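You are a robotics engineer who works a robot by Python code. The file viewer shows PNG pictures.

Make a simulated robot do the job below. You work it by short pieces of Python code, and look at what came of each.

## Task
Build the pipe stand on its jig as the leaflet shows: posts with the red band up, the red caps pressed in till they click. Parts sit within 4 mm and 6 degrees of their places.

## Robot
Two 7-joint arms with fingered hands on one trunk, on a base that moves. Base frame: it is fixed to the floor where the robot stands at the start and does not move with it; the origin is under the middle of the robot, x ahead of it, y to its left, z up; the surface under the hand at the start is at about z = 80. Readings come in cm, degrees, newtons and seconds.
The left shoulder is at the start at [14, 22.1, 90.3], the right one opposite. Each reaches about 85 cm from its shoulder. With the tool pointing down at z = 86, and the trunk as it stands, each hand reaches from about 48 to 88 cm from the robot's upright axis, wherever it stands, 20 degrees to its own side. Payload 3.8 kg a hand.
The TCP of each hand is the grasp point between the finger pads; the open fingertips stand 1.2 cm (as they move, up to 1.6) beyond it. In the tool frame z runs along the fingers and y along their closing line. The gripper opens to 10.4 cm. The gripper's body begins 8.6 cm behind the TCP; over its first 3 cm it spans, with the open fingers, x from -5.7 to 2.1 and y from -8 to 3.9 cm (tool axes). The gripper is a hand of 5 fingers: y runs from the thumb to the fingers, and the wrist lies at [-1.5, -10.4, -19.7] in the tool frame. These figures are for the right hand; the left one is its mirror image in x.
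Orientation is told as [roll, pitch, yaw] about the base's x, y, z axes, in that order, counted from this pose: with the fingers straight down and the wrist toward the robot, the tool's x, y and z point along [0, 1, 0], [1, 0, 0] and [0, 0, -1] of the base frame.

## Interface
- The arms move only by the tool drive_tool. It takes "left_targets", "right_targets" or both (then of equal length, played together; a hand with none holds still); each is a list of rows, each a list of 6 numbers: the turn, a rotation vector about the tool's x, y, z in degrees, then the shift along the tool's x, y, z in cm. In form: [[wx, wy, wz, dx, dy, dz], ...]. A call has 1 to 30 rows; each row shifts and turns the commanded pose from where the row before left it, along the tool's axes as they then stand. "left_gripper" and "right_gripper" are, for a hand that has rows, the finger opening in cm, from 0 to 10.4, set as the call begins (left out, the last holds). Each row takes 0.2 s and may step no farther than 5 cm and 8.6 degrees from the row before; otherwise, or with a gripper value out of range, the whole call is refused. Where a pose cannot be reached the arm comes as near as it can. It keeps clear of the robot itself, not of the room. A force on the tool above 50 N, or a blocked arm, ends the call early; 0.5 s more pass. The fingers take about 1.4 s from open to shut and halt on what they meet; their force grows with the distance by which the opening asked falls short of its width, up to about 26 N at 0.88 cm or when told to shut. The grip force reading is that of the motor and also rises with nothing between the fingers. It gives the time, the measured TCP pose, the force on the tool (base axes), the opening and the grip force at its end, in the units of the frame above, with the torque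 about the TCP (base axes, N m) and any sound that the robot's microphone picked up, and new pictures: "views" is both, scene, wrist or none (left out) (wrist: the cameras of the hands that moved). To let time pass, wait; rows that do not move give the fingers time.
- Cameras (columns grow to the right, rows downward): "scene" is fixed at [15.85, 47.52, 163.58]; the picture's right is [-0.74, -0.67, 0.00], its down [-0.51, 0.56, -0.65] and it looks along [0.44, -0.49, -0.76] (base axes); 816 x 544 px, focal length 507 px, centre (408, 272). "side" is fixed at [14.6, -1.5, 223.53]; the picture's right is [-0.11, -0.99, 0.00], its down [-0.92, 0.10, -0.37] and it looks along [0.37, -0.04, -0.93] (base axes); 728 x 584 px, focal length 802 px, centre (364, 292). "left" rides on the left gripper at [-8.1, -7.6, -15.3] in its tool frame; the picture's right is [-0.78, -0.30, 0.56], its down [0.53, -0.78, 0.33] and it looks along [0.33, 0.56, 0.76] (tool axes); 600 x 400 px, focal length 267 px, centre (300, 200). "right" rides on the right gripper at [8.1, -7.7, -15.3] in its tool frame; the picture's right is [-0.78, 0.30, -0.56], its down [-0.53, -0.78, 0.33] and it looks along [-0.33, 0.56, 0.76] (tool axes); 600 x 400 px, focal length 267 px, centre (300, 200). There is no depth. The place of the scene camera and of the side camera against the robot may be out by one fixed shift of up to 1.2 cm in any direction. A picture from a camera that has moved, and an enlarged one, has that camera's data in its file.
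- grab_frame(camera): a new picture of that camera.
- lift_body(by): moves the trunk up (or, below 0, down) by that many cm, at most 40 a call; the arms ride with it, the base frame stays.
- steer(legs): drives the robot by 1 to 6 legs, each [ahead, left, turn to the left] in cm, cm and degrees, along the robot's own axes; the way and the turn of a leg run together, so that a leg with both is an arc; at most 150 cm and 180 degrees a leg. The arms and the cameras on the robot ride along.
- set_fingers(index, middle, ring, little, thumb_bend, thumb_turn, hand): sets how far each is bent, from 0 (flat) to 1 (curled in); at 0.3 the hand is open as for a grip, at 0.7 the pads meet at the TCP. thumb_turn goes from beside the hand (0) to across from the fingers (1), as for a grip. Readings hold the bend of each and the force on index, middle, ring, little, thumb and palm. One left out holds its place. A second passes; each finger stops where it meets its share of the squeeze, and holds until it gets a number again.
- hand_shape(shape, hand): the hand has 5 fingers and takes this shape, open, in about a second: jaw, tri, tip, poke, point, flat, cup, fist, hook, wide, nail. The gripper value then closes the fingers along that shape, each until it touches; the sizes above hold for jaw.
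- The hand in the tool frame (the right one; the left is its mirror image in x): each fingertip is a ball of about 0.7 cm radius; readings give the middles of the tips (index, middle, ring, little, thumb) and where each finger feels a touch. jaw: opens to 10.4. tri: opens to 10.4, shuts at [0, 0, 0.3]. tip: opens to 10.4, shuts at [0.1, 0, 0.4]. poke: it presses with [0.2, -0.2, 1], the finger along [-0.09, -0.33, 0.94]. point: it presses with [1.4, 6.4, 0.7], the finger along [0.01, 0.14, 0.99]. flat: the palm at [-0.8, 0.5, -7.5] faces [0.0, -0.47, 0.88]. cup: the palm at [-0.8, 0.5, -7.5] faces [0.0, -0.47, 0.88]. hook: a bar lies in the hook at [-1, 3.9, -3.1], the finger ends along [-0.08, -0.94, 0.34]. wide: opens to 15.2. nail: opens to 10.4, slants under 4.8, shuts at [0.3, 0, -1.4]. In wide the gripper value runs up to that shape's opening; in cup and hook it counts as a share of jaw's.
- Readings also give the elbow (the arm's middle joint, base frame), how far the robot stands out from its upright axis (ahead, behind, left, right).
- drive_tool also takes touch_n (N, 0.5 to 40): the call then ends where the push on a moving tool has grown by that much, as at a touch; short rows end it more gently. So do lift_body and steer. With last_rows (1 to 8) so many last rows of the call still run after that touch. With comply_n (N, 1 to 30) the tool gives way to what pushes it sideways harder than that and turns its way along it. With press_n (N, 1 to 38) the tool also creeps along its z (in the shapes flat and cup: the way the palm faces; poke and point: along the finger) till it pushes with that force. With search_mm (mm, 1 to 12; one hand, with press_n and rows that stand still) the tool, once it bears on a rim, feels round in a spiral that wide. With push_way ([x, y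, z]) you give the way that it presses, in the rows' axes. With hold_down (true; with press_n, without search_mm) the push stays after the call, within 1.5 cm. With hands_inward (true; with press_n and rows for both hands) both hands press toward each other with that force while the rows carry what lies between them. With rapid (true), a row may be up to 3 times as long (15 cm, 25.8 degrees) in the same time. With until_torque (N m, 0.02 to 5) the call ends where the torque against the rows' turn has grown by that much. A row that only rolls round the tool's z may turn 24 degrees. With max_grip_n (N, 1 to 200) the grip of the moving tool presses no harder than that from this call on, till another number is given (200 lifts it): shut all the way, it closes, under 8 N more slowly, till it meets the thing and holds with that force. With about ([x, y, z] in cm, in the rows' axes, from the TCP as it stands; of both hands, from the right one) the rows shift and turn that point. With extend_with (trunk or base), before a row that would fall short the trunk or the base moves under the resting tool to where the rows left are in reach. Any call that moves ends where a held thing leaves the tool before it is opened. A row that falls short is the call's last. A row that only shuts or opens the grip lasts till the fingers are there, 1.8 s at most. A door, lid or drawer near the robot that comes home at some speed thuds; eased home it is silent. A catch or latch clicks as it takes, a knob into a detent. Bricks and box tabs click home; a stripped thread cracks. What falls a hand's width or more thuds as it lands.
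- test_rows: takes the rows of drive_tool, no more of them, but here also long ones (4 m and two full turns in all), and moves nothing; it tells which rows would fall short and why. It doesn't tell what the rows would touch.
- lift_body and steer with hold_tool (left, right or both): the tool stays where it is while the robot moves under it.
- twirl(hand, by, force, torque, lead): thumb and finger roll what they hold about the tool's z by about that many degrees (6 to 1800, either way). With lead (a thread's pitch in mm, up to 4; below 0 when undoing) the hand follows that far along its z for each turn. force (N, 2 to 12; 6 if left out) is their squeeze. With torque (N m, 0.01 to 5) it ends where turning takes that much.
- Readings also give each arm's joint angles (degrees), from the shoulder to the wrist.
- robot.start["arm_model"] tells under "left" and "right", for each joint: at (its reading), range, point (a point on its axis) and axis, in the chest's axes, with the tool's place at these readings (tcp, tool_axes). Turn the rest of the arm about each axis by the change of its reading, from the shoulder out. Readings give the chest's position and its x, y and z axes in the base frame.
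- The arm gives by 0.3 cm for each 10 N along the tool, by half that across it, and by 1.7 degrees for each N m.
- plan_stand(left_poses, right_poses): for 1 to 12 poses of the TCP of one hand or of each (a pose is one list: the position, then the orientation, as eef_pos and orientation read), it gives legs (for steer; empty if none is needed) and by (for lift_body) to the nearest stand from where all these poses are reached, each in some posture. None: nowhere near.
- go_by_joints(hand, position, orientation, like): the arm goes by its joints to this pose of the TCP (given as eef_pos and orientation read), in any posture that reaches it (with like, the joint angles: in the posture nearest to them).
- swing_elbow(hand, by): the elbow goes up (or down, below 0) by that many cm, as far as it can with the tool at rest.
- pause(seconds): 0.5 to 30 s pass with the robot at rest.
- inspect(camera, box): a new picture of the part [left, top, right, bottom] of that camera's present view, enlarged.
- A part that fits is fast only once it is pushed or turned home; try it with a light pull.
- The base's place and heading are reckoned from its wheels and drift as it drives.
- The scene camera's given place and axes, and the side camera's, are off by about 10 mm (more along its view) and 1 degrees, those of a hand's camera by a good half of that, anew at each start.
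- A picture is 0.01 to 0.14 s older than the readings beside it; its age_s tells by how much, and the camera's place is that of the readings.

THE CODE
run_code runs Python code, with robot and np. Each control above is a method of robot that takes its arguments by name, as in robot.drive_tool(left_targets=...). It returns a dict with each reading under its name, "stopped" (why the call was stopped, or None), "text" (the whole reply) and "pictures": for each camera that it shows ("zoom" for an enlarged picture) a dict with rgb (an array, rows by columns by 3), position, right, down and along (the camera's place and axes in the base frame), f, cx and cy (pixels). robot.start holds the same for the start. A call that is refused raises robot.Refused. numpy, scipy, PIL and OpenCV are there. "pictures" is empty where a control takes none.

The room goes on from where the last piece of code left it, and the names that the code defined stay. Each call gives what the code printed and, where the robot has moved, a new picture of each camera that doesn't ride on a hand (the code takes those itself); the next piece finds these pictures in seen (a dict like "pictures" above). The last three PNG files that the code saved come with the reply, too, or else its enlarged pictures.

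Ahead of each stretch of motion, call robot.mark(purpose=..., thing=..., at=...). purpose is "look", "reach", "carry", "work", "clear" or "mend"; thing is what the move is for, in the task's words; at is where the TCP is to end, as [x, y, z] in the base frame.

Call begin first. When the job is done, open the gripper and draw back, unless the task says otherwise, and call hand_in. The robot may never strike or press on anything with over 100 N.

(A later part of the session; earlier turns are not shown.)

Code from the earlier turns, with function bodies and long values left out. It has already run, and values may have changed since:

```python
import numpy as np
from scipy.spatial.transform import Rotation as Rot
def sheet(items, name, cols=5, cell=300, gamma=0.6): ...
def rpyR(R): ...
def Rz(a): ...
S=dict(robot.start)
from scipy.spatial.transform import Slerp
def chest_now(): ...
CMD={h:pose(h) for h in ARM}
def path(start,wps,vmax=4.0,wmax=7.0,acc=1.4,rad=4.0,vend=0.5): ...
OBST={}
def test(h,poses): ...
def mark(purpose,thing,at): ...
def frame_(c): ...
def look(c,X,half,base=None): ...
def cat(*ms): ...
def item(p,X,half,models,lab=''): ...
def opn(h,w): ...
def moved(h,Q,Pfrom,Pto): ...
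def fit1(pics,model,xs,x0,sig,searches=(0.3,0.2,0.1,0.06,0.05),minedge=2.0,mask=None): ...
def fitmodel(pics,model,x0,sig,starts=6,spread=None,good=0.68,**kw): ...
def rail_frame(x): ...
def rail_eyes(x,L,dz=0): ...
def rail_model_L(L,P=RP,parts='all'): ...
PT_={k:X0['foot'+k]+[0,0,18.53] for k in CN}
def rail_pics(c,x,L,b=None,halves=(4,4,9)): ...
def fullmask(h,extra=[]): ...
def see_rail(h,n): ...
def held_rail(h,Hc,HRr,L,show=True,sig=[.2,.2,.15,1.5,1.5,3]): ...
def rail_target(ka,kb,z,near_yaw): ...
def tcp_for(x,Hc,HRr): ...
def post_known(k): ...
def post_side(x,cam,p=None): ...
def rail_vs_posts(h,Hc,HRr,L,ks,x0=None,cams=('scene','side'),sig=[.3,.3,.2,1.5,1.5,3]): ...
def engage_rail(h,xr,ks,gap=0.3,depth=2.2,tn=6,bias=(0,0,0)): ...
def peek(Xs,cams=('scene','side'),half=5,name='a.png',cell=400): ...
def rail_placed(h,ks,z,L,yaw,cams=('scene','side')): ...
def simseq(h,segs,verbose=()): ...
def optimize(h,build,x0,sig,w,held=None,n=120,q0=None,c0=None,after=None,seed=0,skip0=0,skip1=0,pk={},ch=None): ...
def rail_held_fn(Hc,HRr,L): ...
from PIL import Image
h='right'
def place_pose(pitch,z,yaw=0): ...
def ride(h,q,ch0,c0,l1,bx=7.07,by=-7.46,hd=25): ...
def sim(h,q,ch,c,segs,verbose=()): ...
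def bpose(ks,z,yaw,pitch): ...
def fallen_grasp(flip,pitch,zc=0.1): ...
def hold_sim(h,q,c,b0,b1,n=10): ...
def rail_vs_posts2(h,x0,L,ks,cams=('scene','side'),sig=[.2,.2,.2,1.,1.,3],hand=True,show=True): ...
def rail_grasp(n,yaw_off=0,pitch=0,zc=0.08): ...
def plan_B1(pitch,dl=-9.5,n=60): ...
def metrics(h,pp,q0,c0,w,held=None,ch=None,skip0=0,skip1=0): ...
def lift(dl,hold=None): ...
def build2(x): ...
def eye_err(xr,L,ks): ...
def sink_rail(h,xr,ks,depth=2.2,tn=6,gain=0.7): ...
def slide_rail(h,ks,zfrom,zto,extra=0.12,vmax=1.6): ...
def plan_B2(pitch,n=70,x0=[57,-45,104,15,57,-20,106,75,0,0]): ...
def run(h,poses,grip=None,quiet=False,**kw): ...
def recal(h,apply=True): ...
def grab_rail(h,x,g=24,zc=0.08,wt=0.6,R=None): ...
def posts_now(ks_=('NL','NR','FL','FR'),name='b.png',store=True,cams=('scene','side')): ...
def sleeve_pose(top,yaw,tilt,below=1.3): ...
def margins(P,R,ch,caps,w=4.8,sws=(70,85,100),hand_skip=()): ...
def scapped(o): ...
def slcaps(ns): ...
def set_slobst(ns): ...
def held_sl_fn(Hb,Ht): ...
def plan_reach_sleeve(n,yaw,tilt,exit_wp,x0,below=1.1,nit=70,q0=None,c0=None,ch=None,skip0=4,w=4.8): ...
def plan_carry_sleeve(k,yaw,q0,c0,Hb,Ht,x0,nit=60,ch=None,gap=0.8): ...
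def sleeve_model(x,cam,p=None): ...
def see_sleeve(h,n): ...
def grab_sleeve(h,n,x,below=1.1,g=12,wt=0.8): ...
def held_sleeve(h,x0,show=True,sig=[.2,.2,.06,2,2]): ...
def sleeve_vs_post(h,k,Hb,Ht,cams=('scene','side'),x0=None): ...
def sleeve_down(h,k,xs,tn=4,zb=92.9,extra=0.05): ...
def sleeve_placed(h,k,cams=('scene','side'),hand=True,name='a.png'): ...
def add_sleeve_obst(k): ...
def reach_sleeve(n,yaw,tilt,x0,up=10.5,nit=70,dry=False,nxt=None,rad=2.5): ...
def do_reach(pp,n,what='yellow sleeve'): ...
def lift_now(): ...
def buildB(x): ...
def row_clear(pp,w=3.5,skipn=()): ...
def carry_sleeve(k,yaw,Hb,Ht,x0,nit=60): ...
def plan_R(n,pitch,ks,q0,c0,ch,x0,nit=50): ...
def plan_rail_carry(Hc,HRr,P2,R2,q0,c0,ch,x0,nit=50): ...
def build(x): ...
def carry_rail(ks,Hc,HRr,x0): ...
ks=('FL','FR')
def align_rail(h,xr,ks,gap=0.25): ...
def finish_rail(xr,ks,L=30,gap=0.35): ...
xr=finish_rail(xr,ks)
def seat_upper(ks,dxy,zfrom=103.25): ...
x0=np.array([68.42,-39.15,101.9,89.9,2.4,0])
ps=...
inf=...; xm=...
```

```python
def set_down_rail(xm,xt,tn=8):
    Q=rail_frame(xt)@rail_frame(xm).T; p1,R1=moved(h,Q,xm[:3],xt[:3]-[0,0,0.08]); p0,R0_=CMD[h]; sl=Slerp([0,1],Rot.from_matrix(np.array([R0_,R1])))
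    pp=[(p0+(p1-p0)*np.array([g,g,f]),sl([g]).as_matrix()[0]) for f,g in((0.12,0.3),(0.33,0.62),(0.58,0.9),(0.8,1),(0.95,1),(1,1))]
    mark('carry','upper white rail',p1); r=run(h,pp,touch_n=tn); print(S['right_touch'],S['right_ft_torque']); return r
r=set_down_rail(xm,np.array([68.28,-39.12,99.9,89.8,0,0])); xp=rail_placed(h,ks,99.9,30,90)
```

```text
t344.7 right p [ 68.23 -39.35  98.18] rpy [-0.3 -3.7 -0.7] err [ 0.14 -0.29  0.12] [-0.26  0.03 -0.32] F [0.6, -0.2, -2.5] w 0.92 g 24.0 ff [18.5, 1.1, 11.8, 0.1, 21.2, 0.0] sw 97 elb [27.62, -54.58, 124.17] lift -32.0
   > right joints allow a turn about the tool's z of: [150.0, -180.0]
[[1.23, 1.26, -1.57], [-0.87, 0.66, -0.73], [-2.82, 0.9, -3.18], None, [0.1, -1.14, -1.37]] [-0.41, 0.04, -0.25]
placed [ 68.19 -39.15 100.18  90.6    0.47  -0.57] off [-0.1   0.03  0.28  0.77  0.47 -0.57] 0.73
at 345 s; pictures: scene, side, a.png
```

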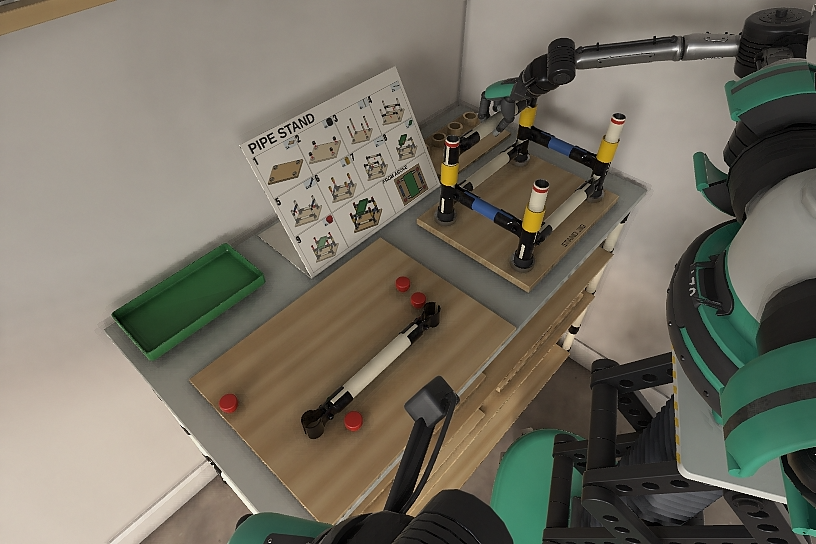

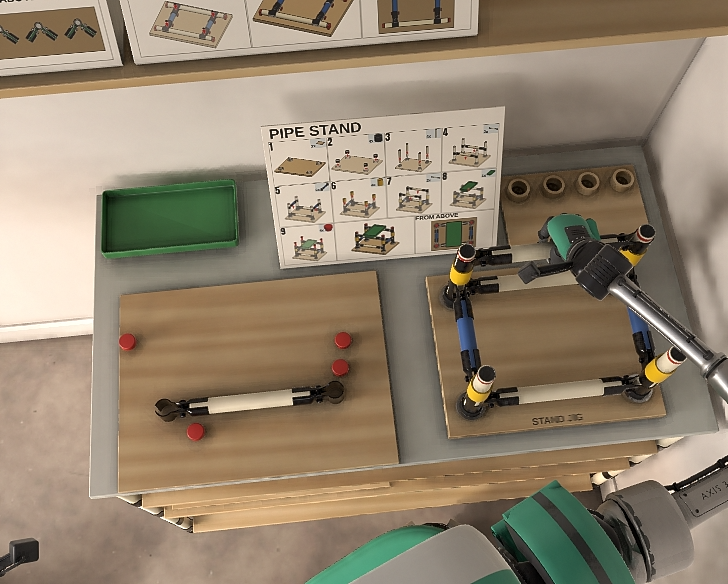

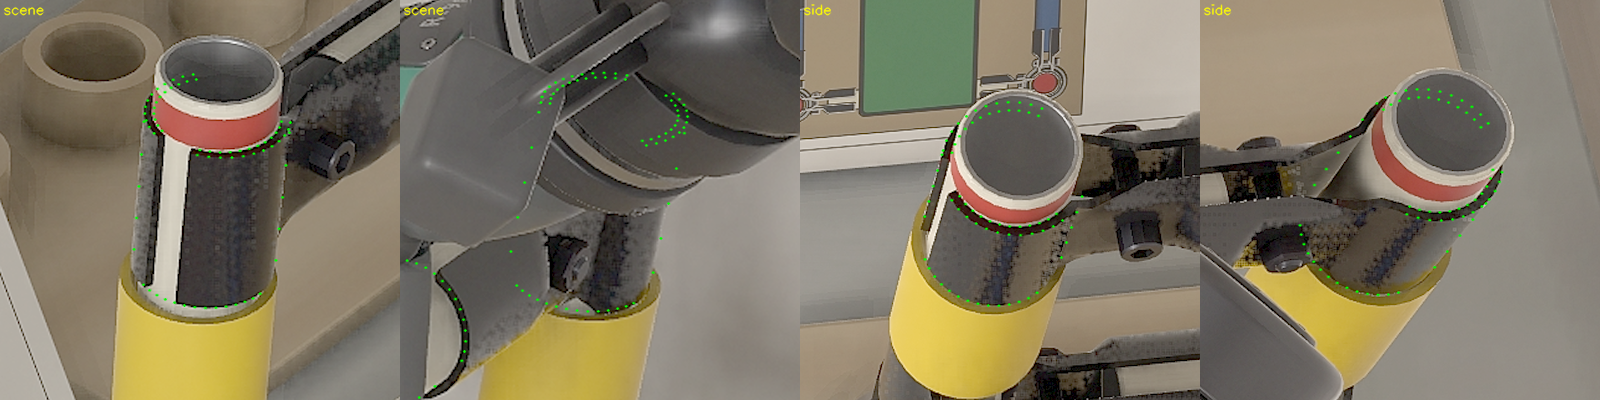

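```python
OBST['upF']=(np.array([68.3,-24.1,99.9]),np.array([68.2,-54.1,99.9]),1.7)
p0,R0c=CMD[h]; plans={}
for pitch in (-12,-20):
    P,R=rail_grasp('R3',0,pitch); hov=P+[0,0,4.5]; sl=Slerp([0,1],Rot.from_matrix(np.array([R0c,R])))
    def build(x): return [(p0+[0,0,6.5],R0c,2.5),(np.array(x[:3]),Rz(x[4])@sl([np.clip(x[3]/100,0,1)]).as_matrix()[0],8),(hov+[x[5],x[6],x[7]],R,4),(hov,R)]
    wA,q=optimize(h,build,[59,-22,104,40,0,1,-4,4],[2,3,1.5,15,4,1,1.5,1],4.2,n=50,skip0=3,after=[(P,R)])
    q,c=sim(h,q,chest_now(),(hov,R),[('in',[(P,R)],4)]); plan_R('R3',pitch,('NL','NR'),q,c,None,[54,-8,109,50],nit=40); plans[pitch]=wA
```

```text
from 15.3 [1.7, 5.5, 13.0, 99.0] to 7.2 [3.5, 5.4, 12.0, 99.0] [99.0, 4.0, 35.0, 99.0] len 72/69 [ 59.7 -35.  106.6  42.1   1.4   1.3  -4.    3.8] q [ 78.  14. -98.  82.  52. -81. 100.] sw 88
   in 4 hand (9.0, 'table', 0, 'row0') arm (4.0, 'PNL', 27, 'row3') joint (35, 'j6', 'row0') end q [75, 12, -100, 77, 49, -76, 100] sw 88
from 35.2 [4.5, 4.3, 0.0, 1.7] to 13.0 [6.8, 4.3, 3.0, 3.4] [99.0, 7.6, 3.0, 99.0] len 71/67 [ 57.1 -22.6 109.6  98.1   1.4  -1.2  -1.1   2.1  -2.2] q [102. 134. -88. 141.  79. -79.  32.] sw 82
from 16.3 [1.7, 5.8, 16.0, 99.0] to 7.4 [3.8, 5.6, 16.0, 99.0] [99.0, 4.3, 35.0, 99.0] len 74/71 [ 60.1 -35.  107.4  42.1  -0.9   0.5  -4.    3.8] q [ 79.  14. -96.  77.  61. -78.  93.] sw 88
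   in 4 hand (9.0, 'table', 0, 'row0') arm (4.3, 'PNL', 27, 'row3') joint (35, 'j2', 'row2') end q [75, 12, -98, 72, 59, -74, 93] sw 88
from 7.0 [4.6, 4.6, 5.0, 1.7] to 6.6 [3.7, 4.6, 6.0, 2.1] [99.0, 7.0, 8.0, 99.0] len 66/67 [ 54.   -7.6 106.3  71.1   0.1   3.    0.7   0.   -0.2] q [ 99. 127. -86. 135.  84. -85.  33.] sw 84
at 345 s; pictures: none, as the robot has not moved
```

```python
pp=path(CMD[h],plans[-20]); t=test(h,pp); print(len(pp),t); print(np.c_[np.array([np.r_[p,rpyR(R_)] for p,R_ in pp]),row_clear(pp,4.2)].round(1)[:9])
if 'every row' in t:
    mark('clear','upper white rail',CMD[h][0]); opn(h,4.0)
    mark('reach','last white rail',pp[-1][0]); r=run(h,pp)
    if not r['stopped']:
        xp=rail_placed(h,('FL','FR'),99.9,30,90); Image.open('a.png').save('c.png'); posts_now(); x=see_rail(h,'R3')
```

```text
20 every row is in reach
[[ 68.1 -39.1  99.3  -0.   -3.7  -0.4   0.1   8. ]
 [ 68.1 -39.1 101.9  -0.   -3.7  -0.4   0.7   7.9]
 [ 66.6 -38.3 105.   -0.   -1.8  -0.5   2.5   7.8]
 [ 63.3 -36.6 106.3  -0.    2.3  -0.8   3.8   7.6]
 [ 60.5 -33.8 106.6  -0.    5.8  -1.    5.4   7.7]
 [ 59.3 -30.3 105.8  -0.    7.7  -1.    5.5   8.2]
 [ 58.7 -26.6 104.5  -0.1   8.8  -0.9   4.2   9.3]
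 [ 58.1 -23.  103.2  -0.1   9.9  -0.9   3.8  10.7]
 [ 57.6 -19.3 101.9  -0.1  11.   -0.8   4.8  12.3]]
t346.6 right p [ 68.06 -39.24  98.34] rpy [-0.3 -4.  -0.5] err [-0.03 -0.18  0.28] [-0.26 -0.27 -0.12] F [-0.8, 0.2, 5.0] w 3.99 g 0.0 ff [0.0, 0.0, 4.6, 0.1, 0.0, 0.0] sw 97 elb [27.4, -54.51, 124.26] lift -32.0
   > right joints allow a turn about the tool's z of: [150.0, -180.0]
t351.7 right p [52.23 14.53 87.29] rpy [-0.2 19.9 -0.2] err [-0.11 -0.21 -0.14] [-0.19 -0.1  -0.07] F [-0.5, 0.6, 0.6] w 3.99 g 0.0 ff [0.0, 0.0, 0.1, 0.0, 0.0, 0.0] sw 89 elb [45.94, -18.47, 117.32] lift -32.0
   > right joints allow a turn about the tool's z of: [50.0, -120.0]
placed [ 68.23 -39.13  99.97  90.41  -0.2    0.12] off [-0.07  0.05  0.07  0.58 -0.2   0.12] 0.73
NL [ 47.26 -23.94 103.42] off foot [-0.04  0.02 18.53] 0.81 129
NR [ 47.22 -53.96 103.45] off foot [ 0.03  0.05 18.55] 0.66 158
FL [ 68.11 -24.13 103.43] off foot [-0.24  0.01 18.53] 0.7 316
FR [ 68.36 -54.16 103.46] off foot [ 0.13  0.04 18.58] 0.67 158
[52.47 14.68 82.82 89.83 -0.03  0.09] [ 0.12 -0.06 -0.02 -0.11 -0.02  0.02] {'inl': 0.65, 'n': 173, 'sd': array([0.01, 0.01, 0.02, 0.05, 0.05, 0.1 ])}
at 352 s; pictures: scene, side, c.png, b.png, a.png
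```

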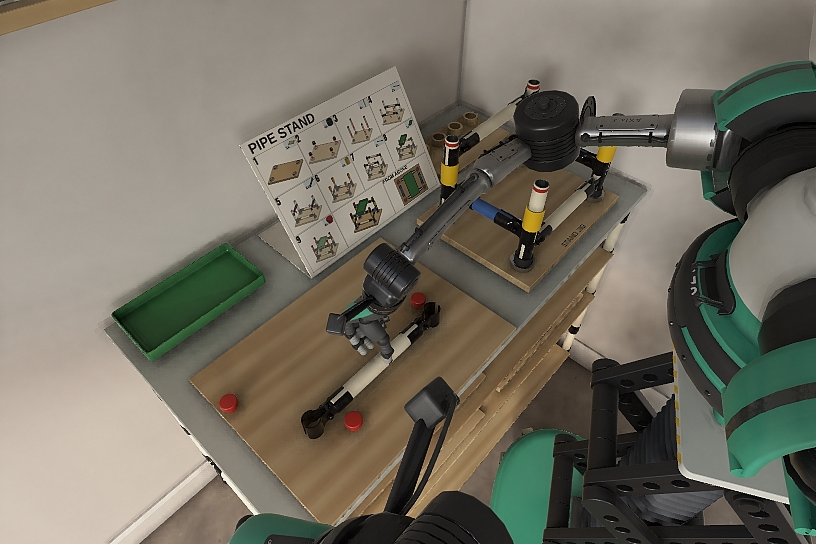

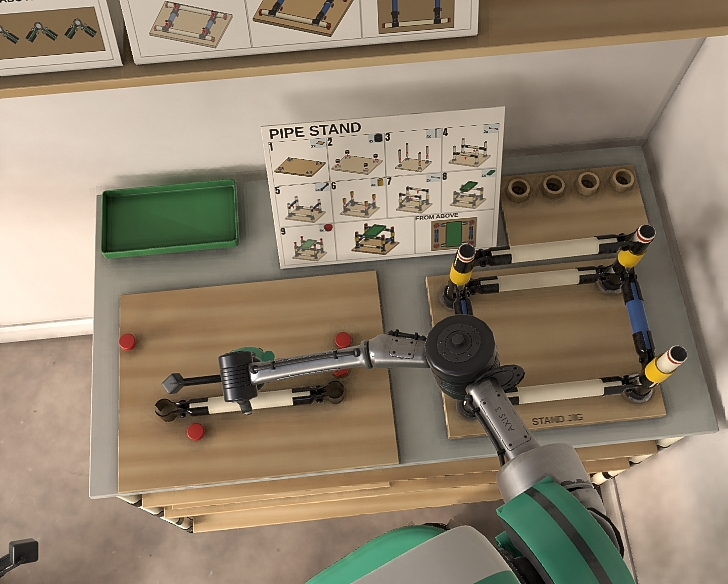

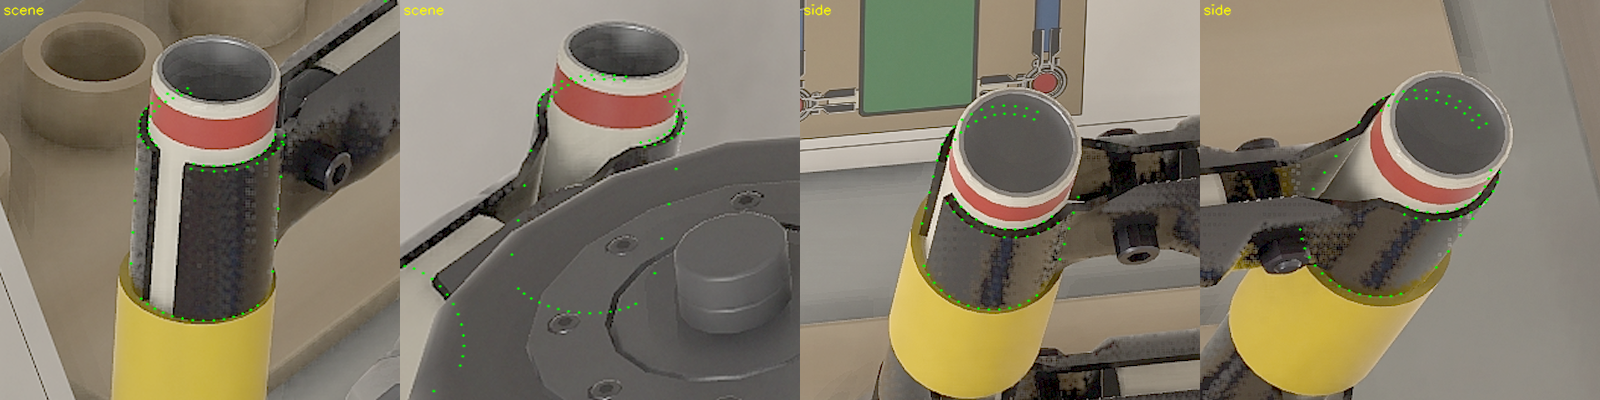

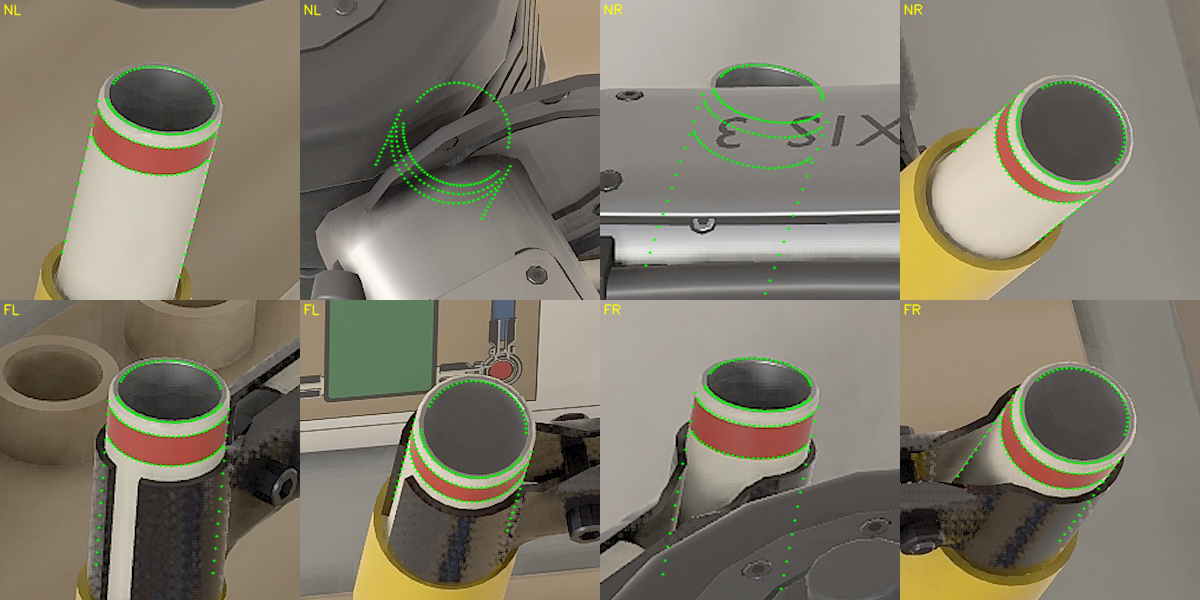

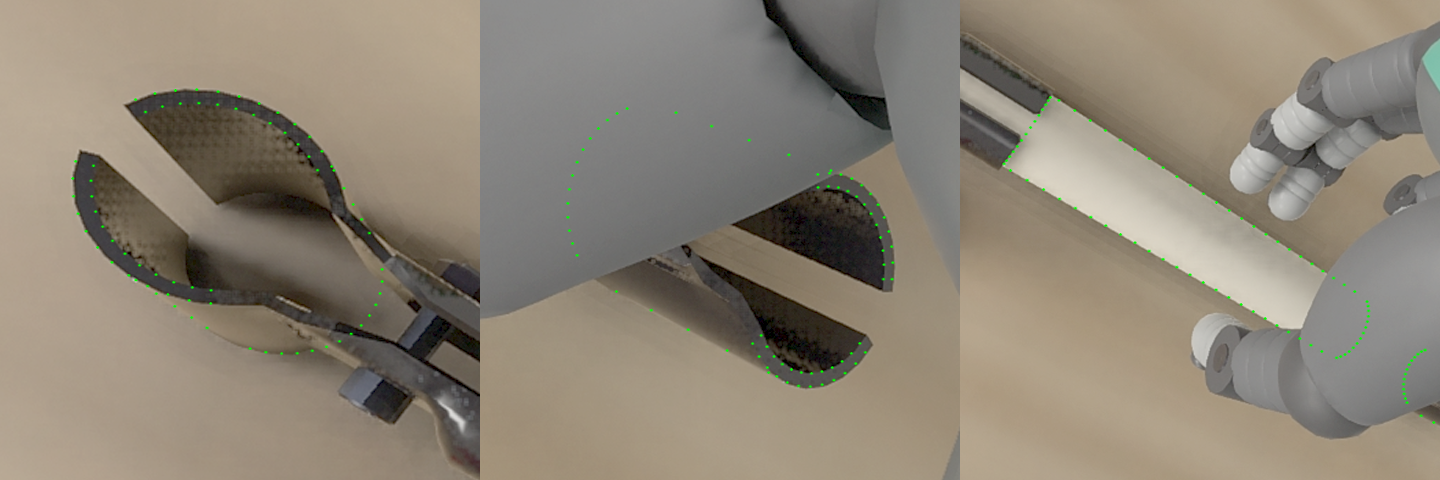

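```python
recal(h)
Hc,HRr=grab_rail(h,x,zc=0.13,wt=0.8); print(Hc)
Hc,HRr=held_rail(h,Hc,HRr,30); print(Hc)
ks=('NL','NR'); xr=None
if -0.2<Hc[2]<0.3: xr=carry_rail(ks,Hc,HRr,[54,-7.6,107,70])
```

```text
recal 10 [-0.04 -0.17 -0.12 -0.12 -0.    0.05]
-0.11061174432931864 hand (9.0, 'table', 0, 'row0') arm (4.8, 'PNL', 27, 'row2') joint (34, 'j2', 'row2') end q [75, 12, -99, 71, 59, -73, 93] sw 89
t352.7 right p [52.54 14.85 83.03] rpy [-0.2 20.1 -0.2] err [-0.    0.13  0.05] [-0.07  0.1  -0.01] F [-0.4, 0.0, -0.2] w 3.99 g 0.0 ff [0.0, 0.0, 0.1, 0.0, 0.0, 0.0] sw 90 elb [45.27, -17.44, 115.65] lift -32.0
   > right joints allow a turn about the tool's z of: [50.0, -110.0]
t355.2 right p [52.51 14.87 83.04] rpy [-0.1 19.9 -0. ] err [-0.03  0.15  0.06] [ 0.02 -0.1   0.16] F [-0.8, 0.7, 0.1] w 2.04 g 24.1 ff [10.3, 12.0, 0.0, 0.0, 22.6, 0.0] sw 90 elb [45.27, -17.44, 115.65] lift -32.0
   > right joints allow a turn about the tool's z of: [50.0, -110.0]
[[0.83, 1.74, 0.45], [-0.87, 1.67, 0.42], [-2.5, -0.52, -6.55], [-3.69, -0.55, -6.98], [0.01, -1.99, 0.27]] [[0.81, 1.31, 0.42], [-0.9, 1.28, 0.41], None, None, [-0.05, -1.54, 0.33]]
[-0.19  0.03  0.22]
held [52.38 14.65 82.88 89.78 -0.44  0.19] [-0.08 -0.03  0.06 -0.05 -0.41  0.1 ] {'inl': 0.69, 'n': 152, 'sd': array([0.02, 0.01, 0.08, 0.09, 0.33, 0.43])}
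[-0.22 -0.06  0.2 ]
from 7.0 [4.1, 5.2, 5.0, 1.7] to 6.6 [3.9, 5.2, 7.0, 2.0] [99.0, 6.9, 8.0, 99.0] len 66/66 [ 53.6  -7.3 105.9 120.1   0.9   4.7   0.7   0.4   0.1] q [101. 127. -87. 136.  84. -85.  33.] sw 83
24 hand (3.9, 'PNL', 4, 'row16') arm (5.2, 'PNL', 27, 'row0') joint (6, 'j4', 'row18') end q [101, 127, -87, 136, 84, -85, 33] sw 83 (2.3, 'PNL', 20) every row is in reach [3.86 5.24]
t360.7 right p [ 47.31 -38.7  106.19] rpy [ 0.3 19.7  0.4] err [-0.05  0.04 -0.17] [-0.06 -0.01  0.12] F [-0.1, 0.2, -4.1] w 2.03 g 23.5 ff [11.0, 11.9, 0.0, 0.0, 21.0, 0.0] sw 83 elb [15.65, -56.02, 122.78] lift -32.0
   > right joints allow a turn about the tool's z of: [60.0, -130.0]
[[0.83, 1.28, 0.4], [-1.03, 1.29, 0.41], None, None, [-0.02, -1.48, 0.28]] 2.03
rail [ 47.4  -39.01 105.97  90.09   0.34   0.07  -0.     0.06  -0.04  -0.    -0.01   0.01   0.05] 0.54
  eye bottom - top of NL [ 0.11 -0.05  0.64] top [ 47.26 -23.95 103.42]
  eye bottom - top of NR [ 0.19 -0.08  0.43] top [ 47.23 -53.92 103.45]
at 361 s; pictures: scene, side, a.png
```

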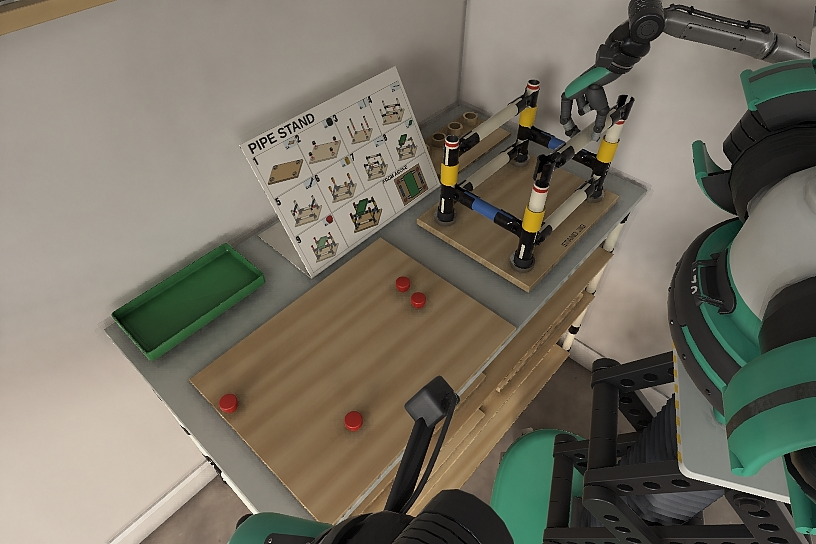

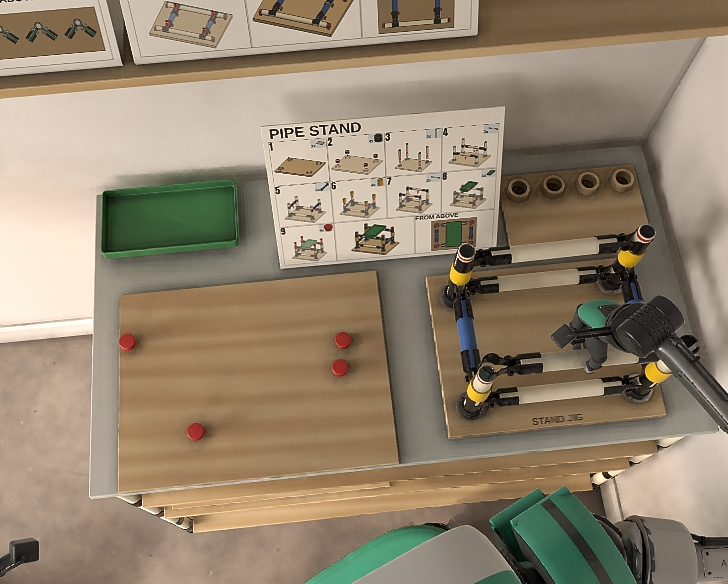

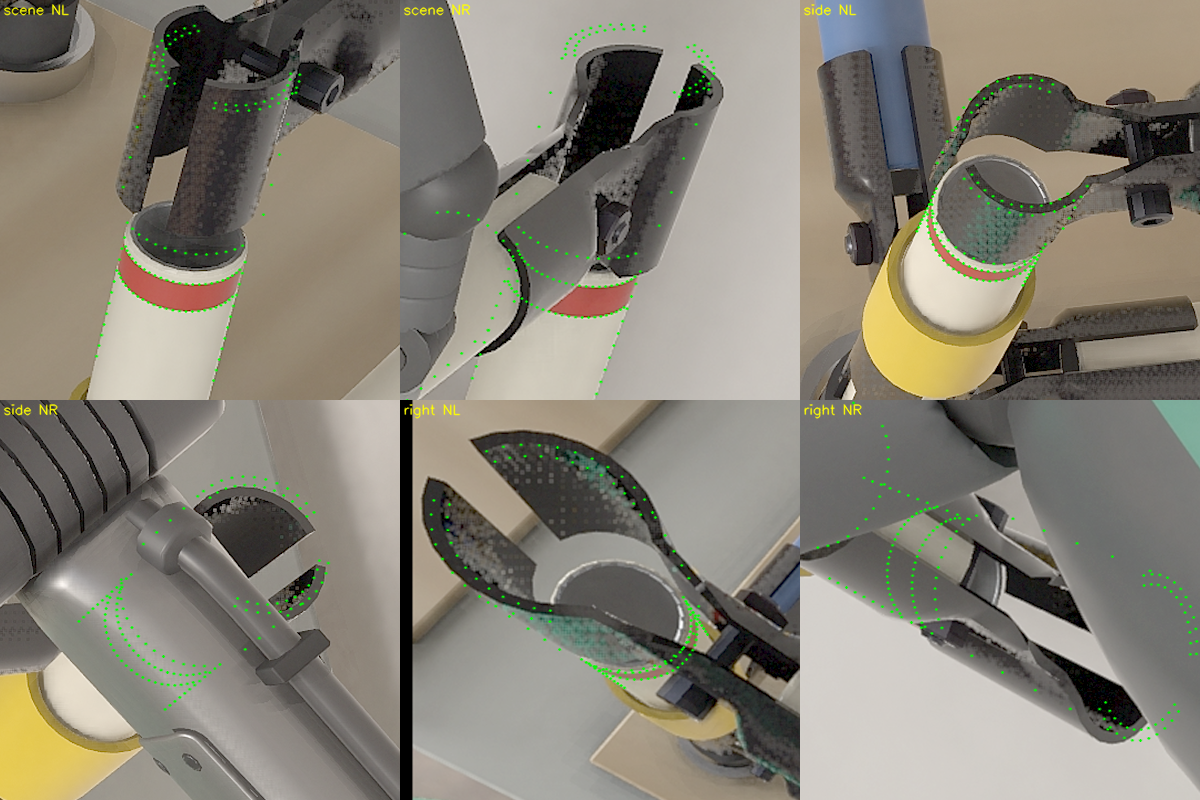

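```python
x1=np.array([47.4,-38.95,106.0,89.7,2.2,0]); xr=rail_vs_posts2(h,x1,30,ks,sig=[.2,.2,.2,.8,.8,2])
```

```text
rail [ 47.3  -38.98 106.03  89.26   1.94  -0.35   0.03   0.06   0.08   0.01  -0.    -0.    -0.  ] 0.62
  eye bottom - top of NL [0.25 0.03 1.13] top [ 47.26 -23.95 103.42]
  eye bottom - top of NR [-0.11  0.02  0.08] top [ 47.23 -53.92 103.45]
at 361 s; pictures: a.png
```

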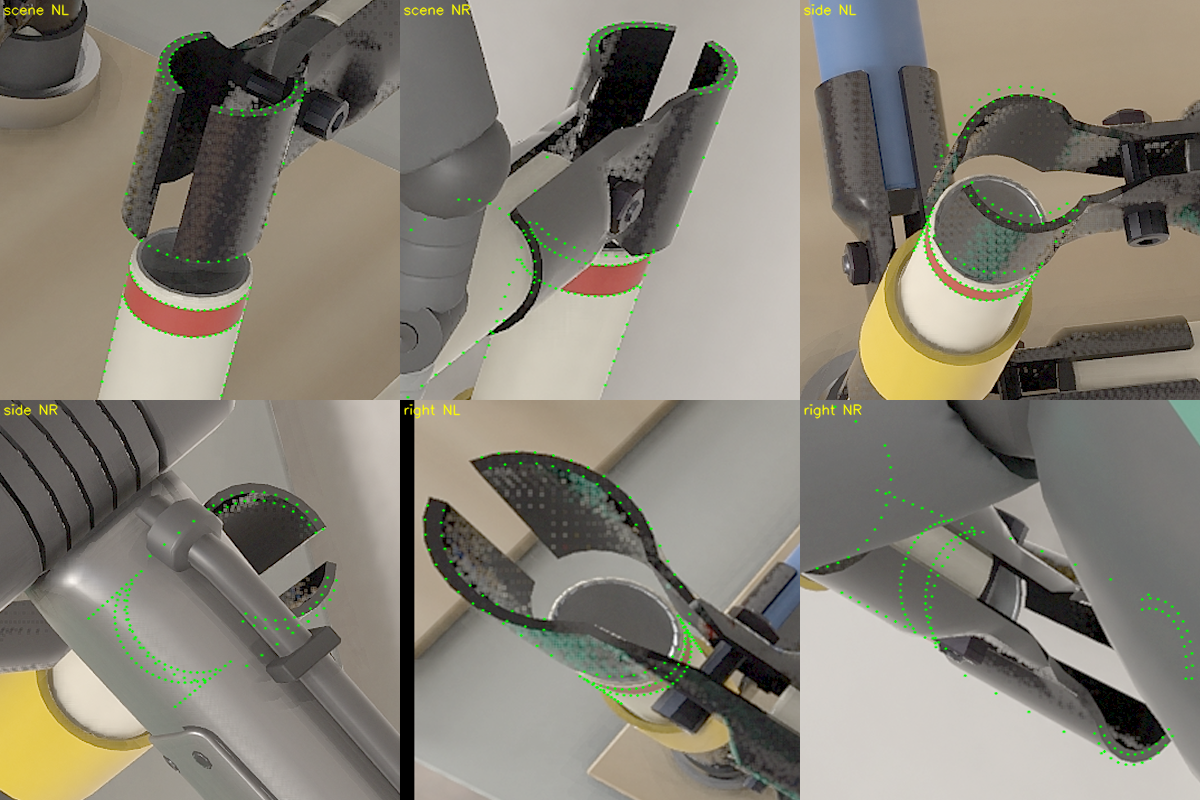

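```python
x1=np.array([47.28,-38.98,106.0,89.95,2.05,0]); xr=rail_vs_posts2(h,x1,30,ks,sig=[.12,.12,.12,.35,.35,1.5])
```

```text
rail [ 47.3  -38.94 106.07  89.94   2.26  -1.48   0.01   0.06  -0.02  -0.    -0.     0.    -0.01] 0.63
  eye bottom - top of NL [0.11 0.07 1.24] top [ 47.26 -23.95 103.42]
  eye bottom - top of NR [0.1  0.07 0.03] top [ 47.23 -53.93 103.45]
at 361 s; pictures: a.png
```

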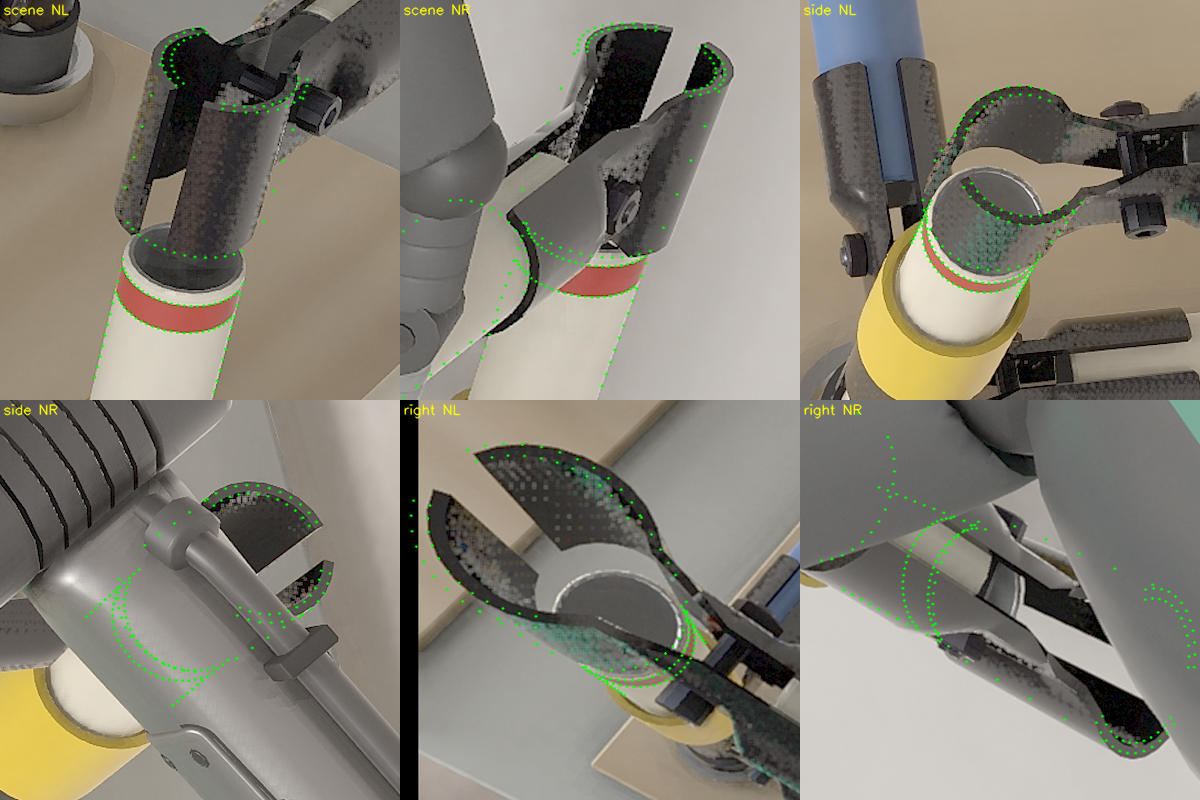

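```python
xm=np.array([47.3,-38.95,106.05,89.6,2.1,-0.7])
r,xt=align_rail(h,xm,ks,0.35); xr=rail_vs_posts2(h,xt+[0,0,0,0,0.3,0],30,ks,sig=[.2,.2,.2,.8,.8,2])
```

```text
t361.8 right p [ 47.32 -38.65 105.82] rpy [-1.6 20.5 -0.3] err [ 0.01  0.06 -0.27] [ 0.25  0.08 -0.28] F [0.4, 0.0, -4.9] w 2.03 g 23.7 ff [10.7, 12.2, 0.0, 0.0, 21.2, 0.0] sw 84 elb [16.43, -55.82, 123.12] lift -32.0
   > right joints allow a turn about the tool's z of: [60.0, -130.0]
rail [ 47.33 -39.17 105.74  89.69   0.44   0.72  -0.04   0.03  -0.03  -0.     0.01  -0.     0.01] 0.51
  eye bottom - top of NL [ 0.13 -0.22  0.44] top [ 47.25 -23.94 103.42]
  eye bottom - top of NR [-0.01 -0.24  0.17] top [ 47.23 -53.92 103.45]
at 362 s; pictures: scene, side, a.png
```

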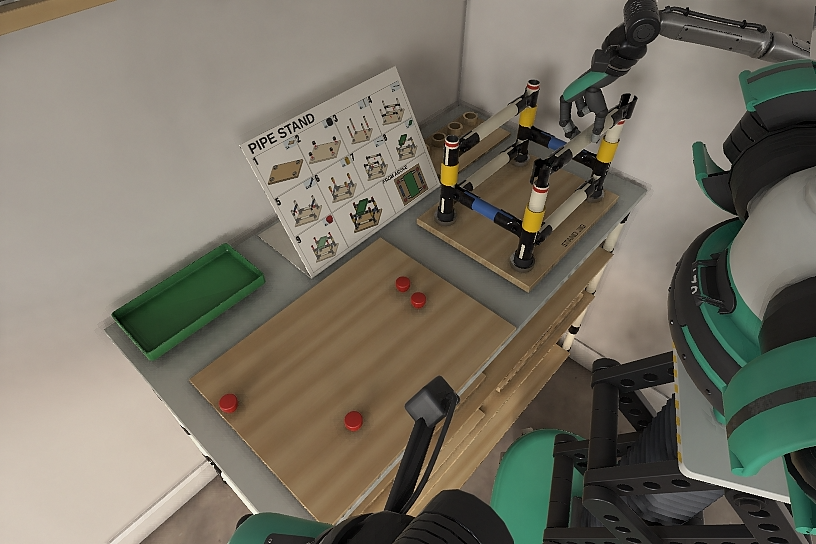

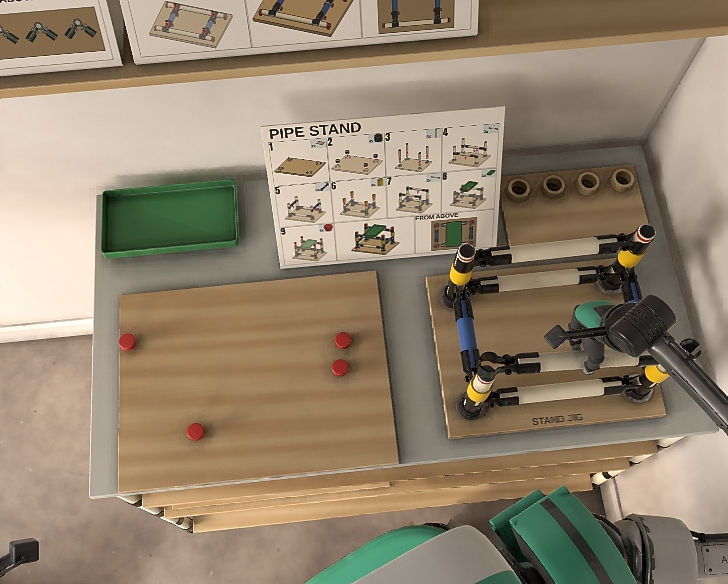

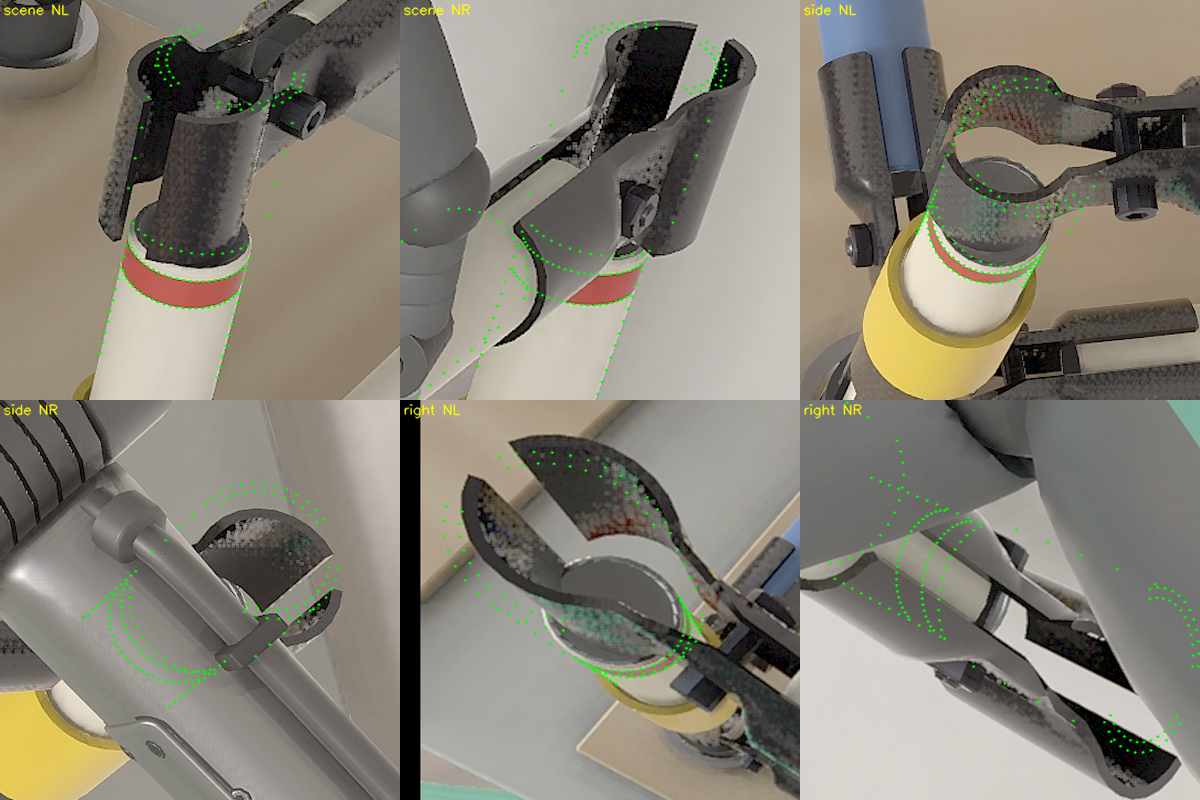

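```python
def rail_vs_posts3(h,x0,L,ks,yaws=(0,-1.2,1.2,-2.4,2.4),slopes=(0,-1.2,1.2),cams=('scene','side'),show=True):
    b=frame_(h); M=rail_model_L(L); ps=[]
    E=rail_eyes(x0,L); E=[min(E,key=lambda e:np.linalg.norm(e-PT_[k])) for k in ks]
    for c in cams+(h,):
        for k,e in zip(ks,E):
            X=e-[0,0,1.2]; z=look(c,X,5.3,b if c==h else None)
            if z is not None: z['at']=X; z['half']=4.8; z['k']=k; ps.append(z)
    fm=fullmask(h); mr=lambda x,cam,p: M(x,cam); res=[]
    fx=[p for p in ps if p['cam']!=h]
    for dy in yaws:
        for ds in slopes:
            xs=x0+[0,0,0,dy,ds,0]; x,inf=fit1(fx,mr,xs,xs,[.25,.25,.2,1,1,2],searches=(0.4,0.2,0.1),mask=fm); res.append((inf['inl'],x))
    res.sort(key=lambda t:-t[0]); print([(a,x[3:5].round(1).tolist()) for a,x in res[:4]]); x1=res[0][1]
    def pk(k,d):
        x=post_known(k).copy(); x[:2]+=d; x[3:5]+=np.degrees(d/21.); return x
    def m(x,cam,p):
        d=x[6:9] if p['cam']==h else np.zeros(3)
        P,T=cat(M(x[:6],cam+d),*[post_side(pk(k,x[9+2*i:11+2*i]),cam+d) for i,k in enumerate(ks)]); return P-d,T
    x,inf=fitmodel(ps,m,np.r_[x1,np.zeros(7)],[.1,.1,.1,.4,.4,1.5,.15,.15,.1]+[.15]*4,mask=fm,searches=(0.2,0.1,0.06),starts=3,good=0.72); print('rail',x,inf['inl'])
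    for i,k in enumerate(ks): PT_[k]=PT_[k]+np.r_[x[9+2*i:11+2*i],0]
    print(eye_err(x[:6],L,ks),[PT_[k] for k in ks]); x_=x.copy(); x_[9:]=0
    if show: sheet([item(q,q['at'],q['half'],[(m,x_)],q['cam']+' '+str(q['k'])) for q in ps],'a.png',cols=3,cell=400,gamma=0.5)
    return x[:6]
xr=rail_vs_posts3(h,np.array([47.25,-38.97,105.75,87.4,0.3,0]),30,ks,yaws=(0,-0.8,0.8),slopes=(0,-0.8,0.8))
```

```text
[(0.71, [87.4, -1.1]), (0.7, [87.4, -1.1]), (0.68, [87.4, -1.1]), (0.68, [87.4, -1.1])]
rail [ 47.23 -38.92 105.73  87.38  -1.13   0.45  -0.06   0.01   0.05  -0.    -0.    -0.    -0.01] 0.71
[[ 0.64 -0.03  0.02]
 [-0.7  -0.02  0.57]] [array([ 47.25, -23.95, 103.42]), array([ 47.22, -53.92, 103.45])]
at 362 s; pictures: a.png
```

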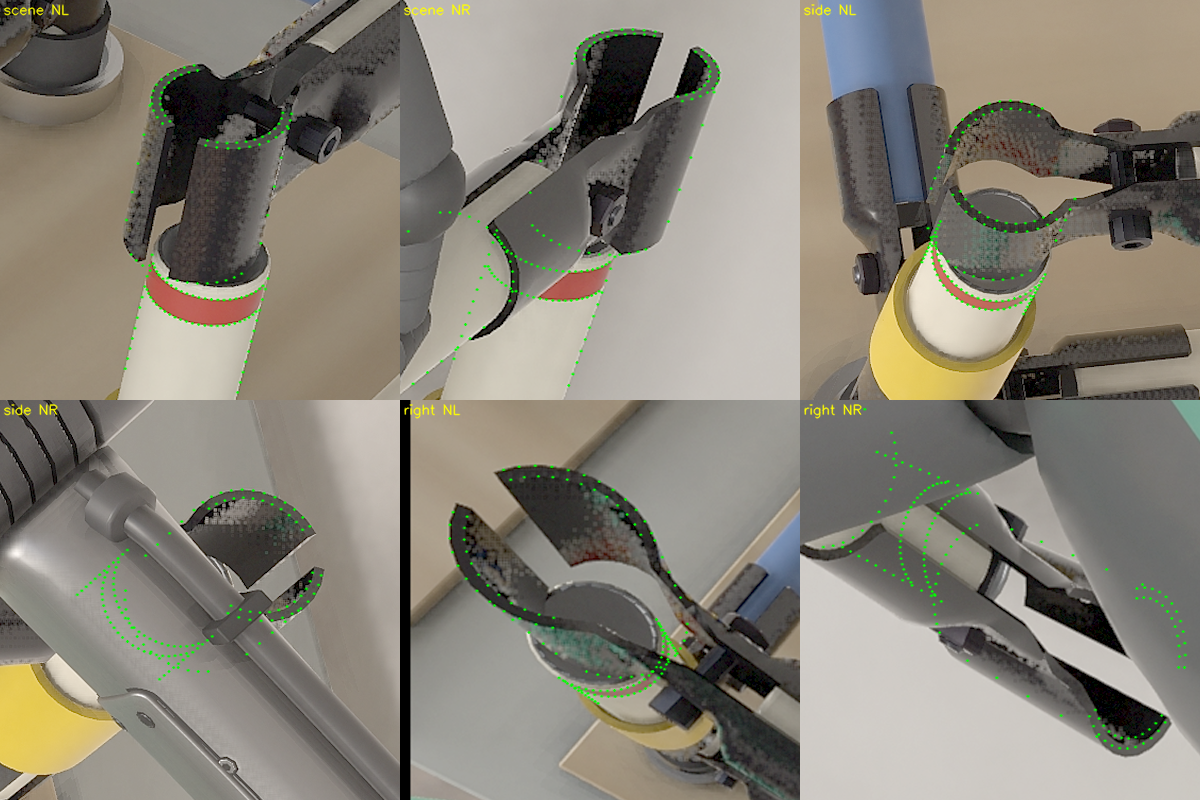

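```python
def align_slow(h,xr,ks,gap=0.35,n=7):
    xt=rail_target(ks[0],ks[1],103.43+2+gap,xr[3]); Q=rail_frame(xt)@rail_frame(xr).T
    p1,R1=moved(h,Q,xr[:3],xt[:3]); p0,R0_=CMD[h]; sl=Slerp([0,1],Rot.from_matrix(np.array([R0_,R1])))
    pp=[]
    for i in range(1,n+1):
        u=i/n; f=0.5-0.5*np.cos(np.pi*u); pp.append((p0+(p1-p0)*f+[0,0,0.2*np.sin(np.pi*min(1,u*1.0))**0.7*(i<n)],sl([min(f,1)]).as_matrix()[0]))
    mark('carry','upper white rail',p1); return run(h,pp+[pp[-1]]),xt
r,xt=align_slow(h,xr,ks,0.35); xr=rail_vs_posts3(h,xt,30,ks,slopes=(0,-0.9,0.9)); E=eye_err(xr,30,ks)
```

```text
t363.5 right p [ 47.36 -38.77 106.05] rpy [-0.7 20.2  2.7] err [ 0.05 -0.04 -0.09] [-0.03  0.29 -0.16] F [0.1, -0.7, -3.8] w 1.95 g 24.1 ff [9.9, 13.6, 0.0, 0.1, 21.8, 0.0] sw 84 elb [15.8, -55.97, 123.37] lift -32.0
   > right joints allow a turn about the tool's z of: [60.0, -130.0]
[(0.71, [91.9, 0.5]), (0.68, [91.9, 0.5]), (0.68, [91.9, 0.5]), (0.67, [91.9, 0.5])]
rail [ 47.23 -38.98 105.82  91.9    0.49   0.31   0.05   0.01   0.07   0.01  -0.     0.     0.01] 0.66
[[-0.55 -0.02  0.53]
 [ 0.48 -0.04  0.24]] [array([ 47.26, -23.95, 103.42]), array([ 47.23, -53.92, 103.45])]
at 364 s; pictures: scene, side, a.png
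```

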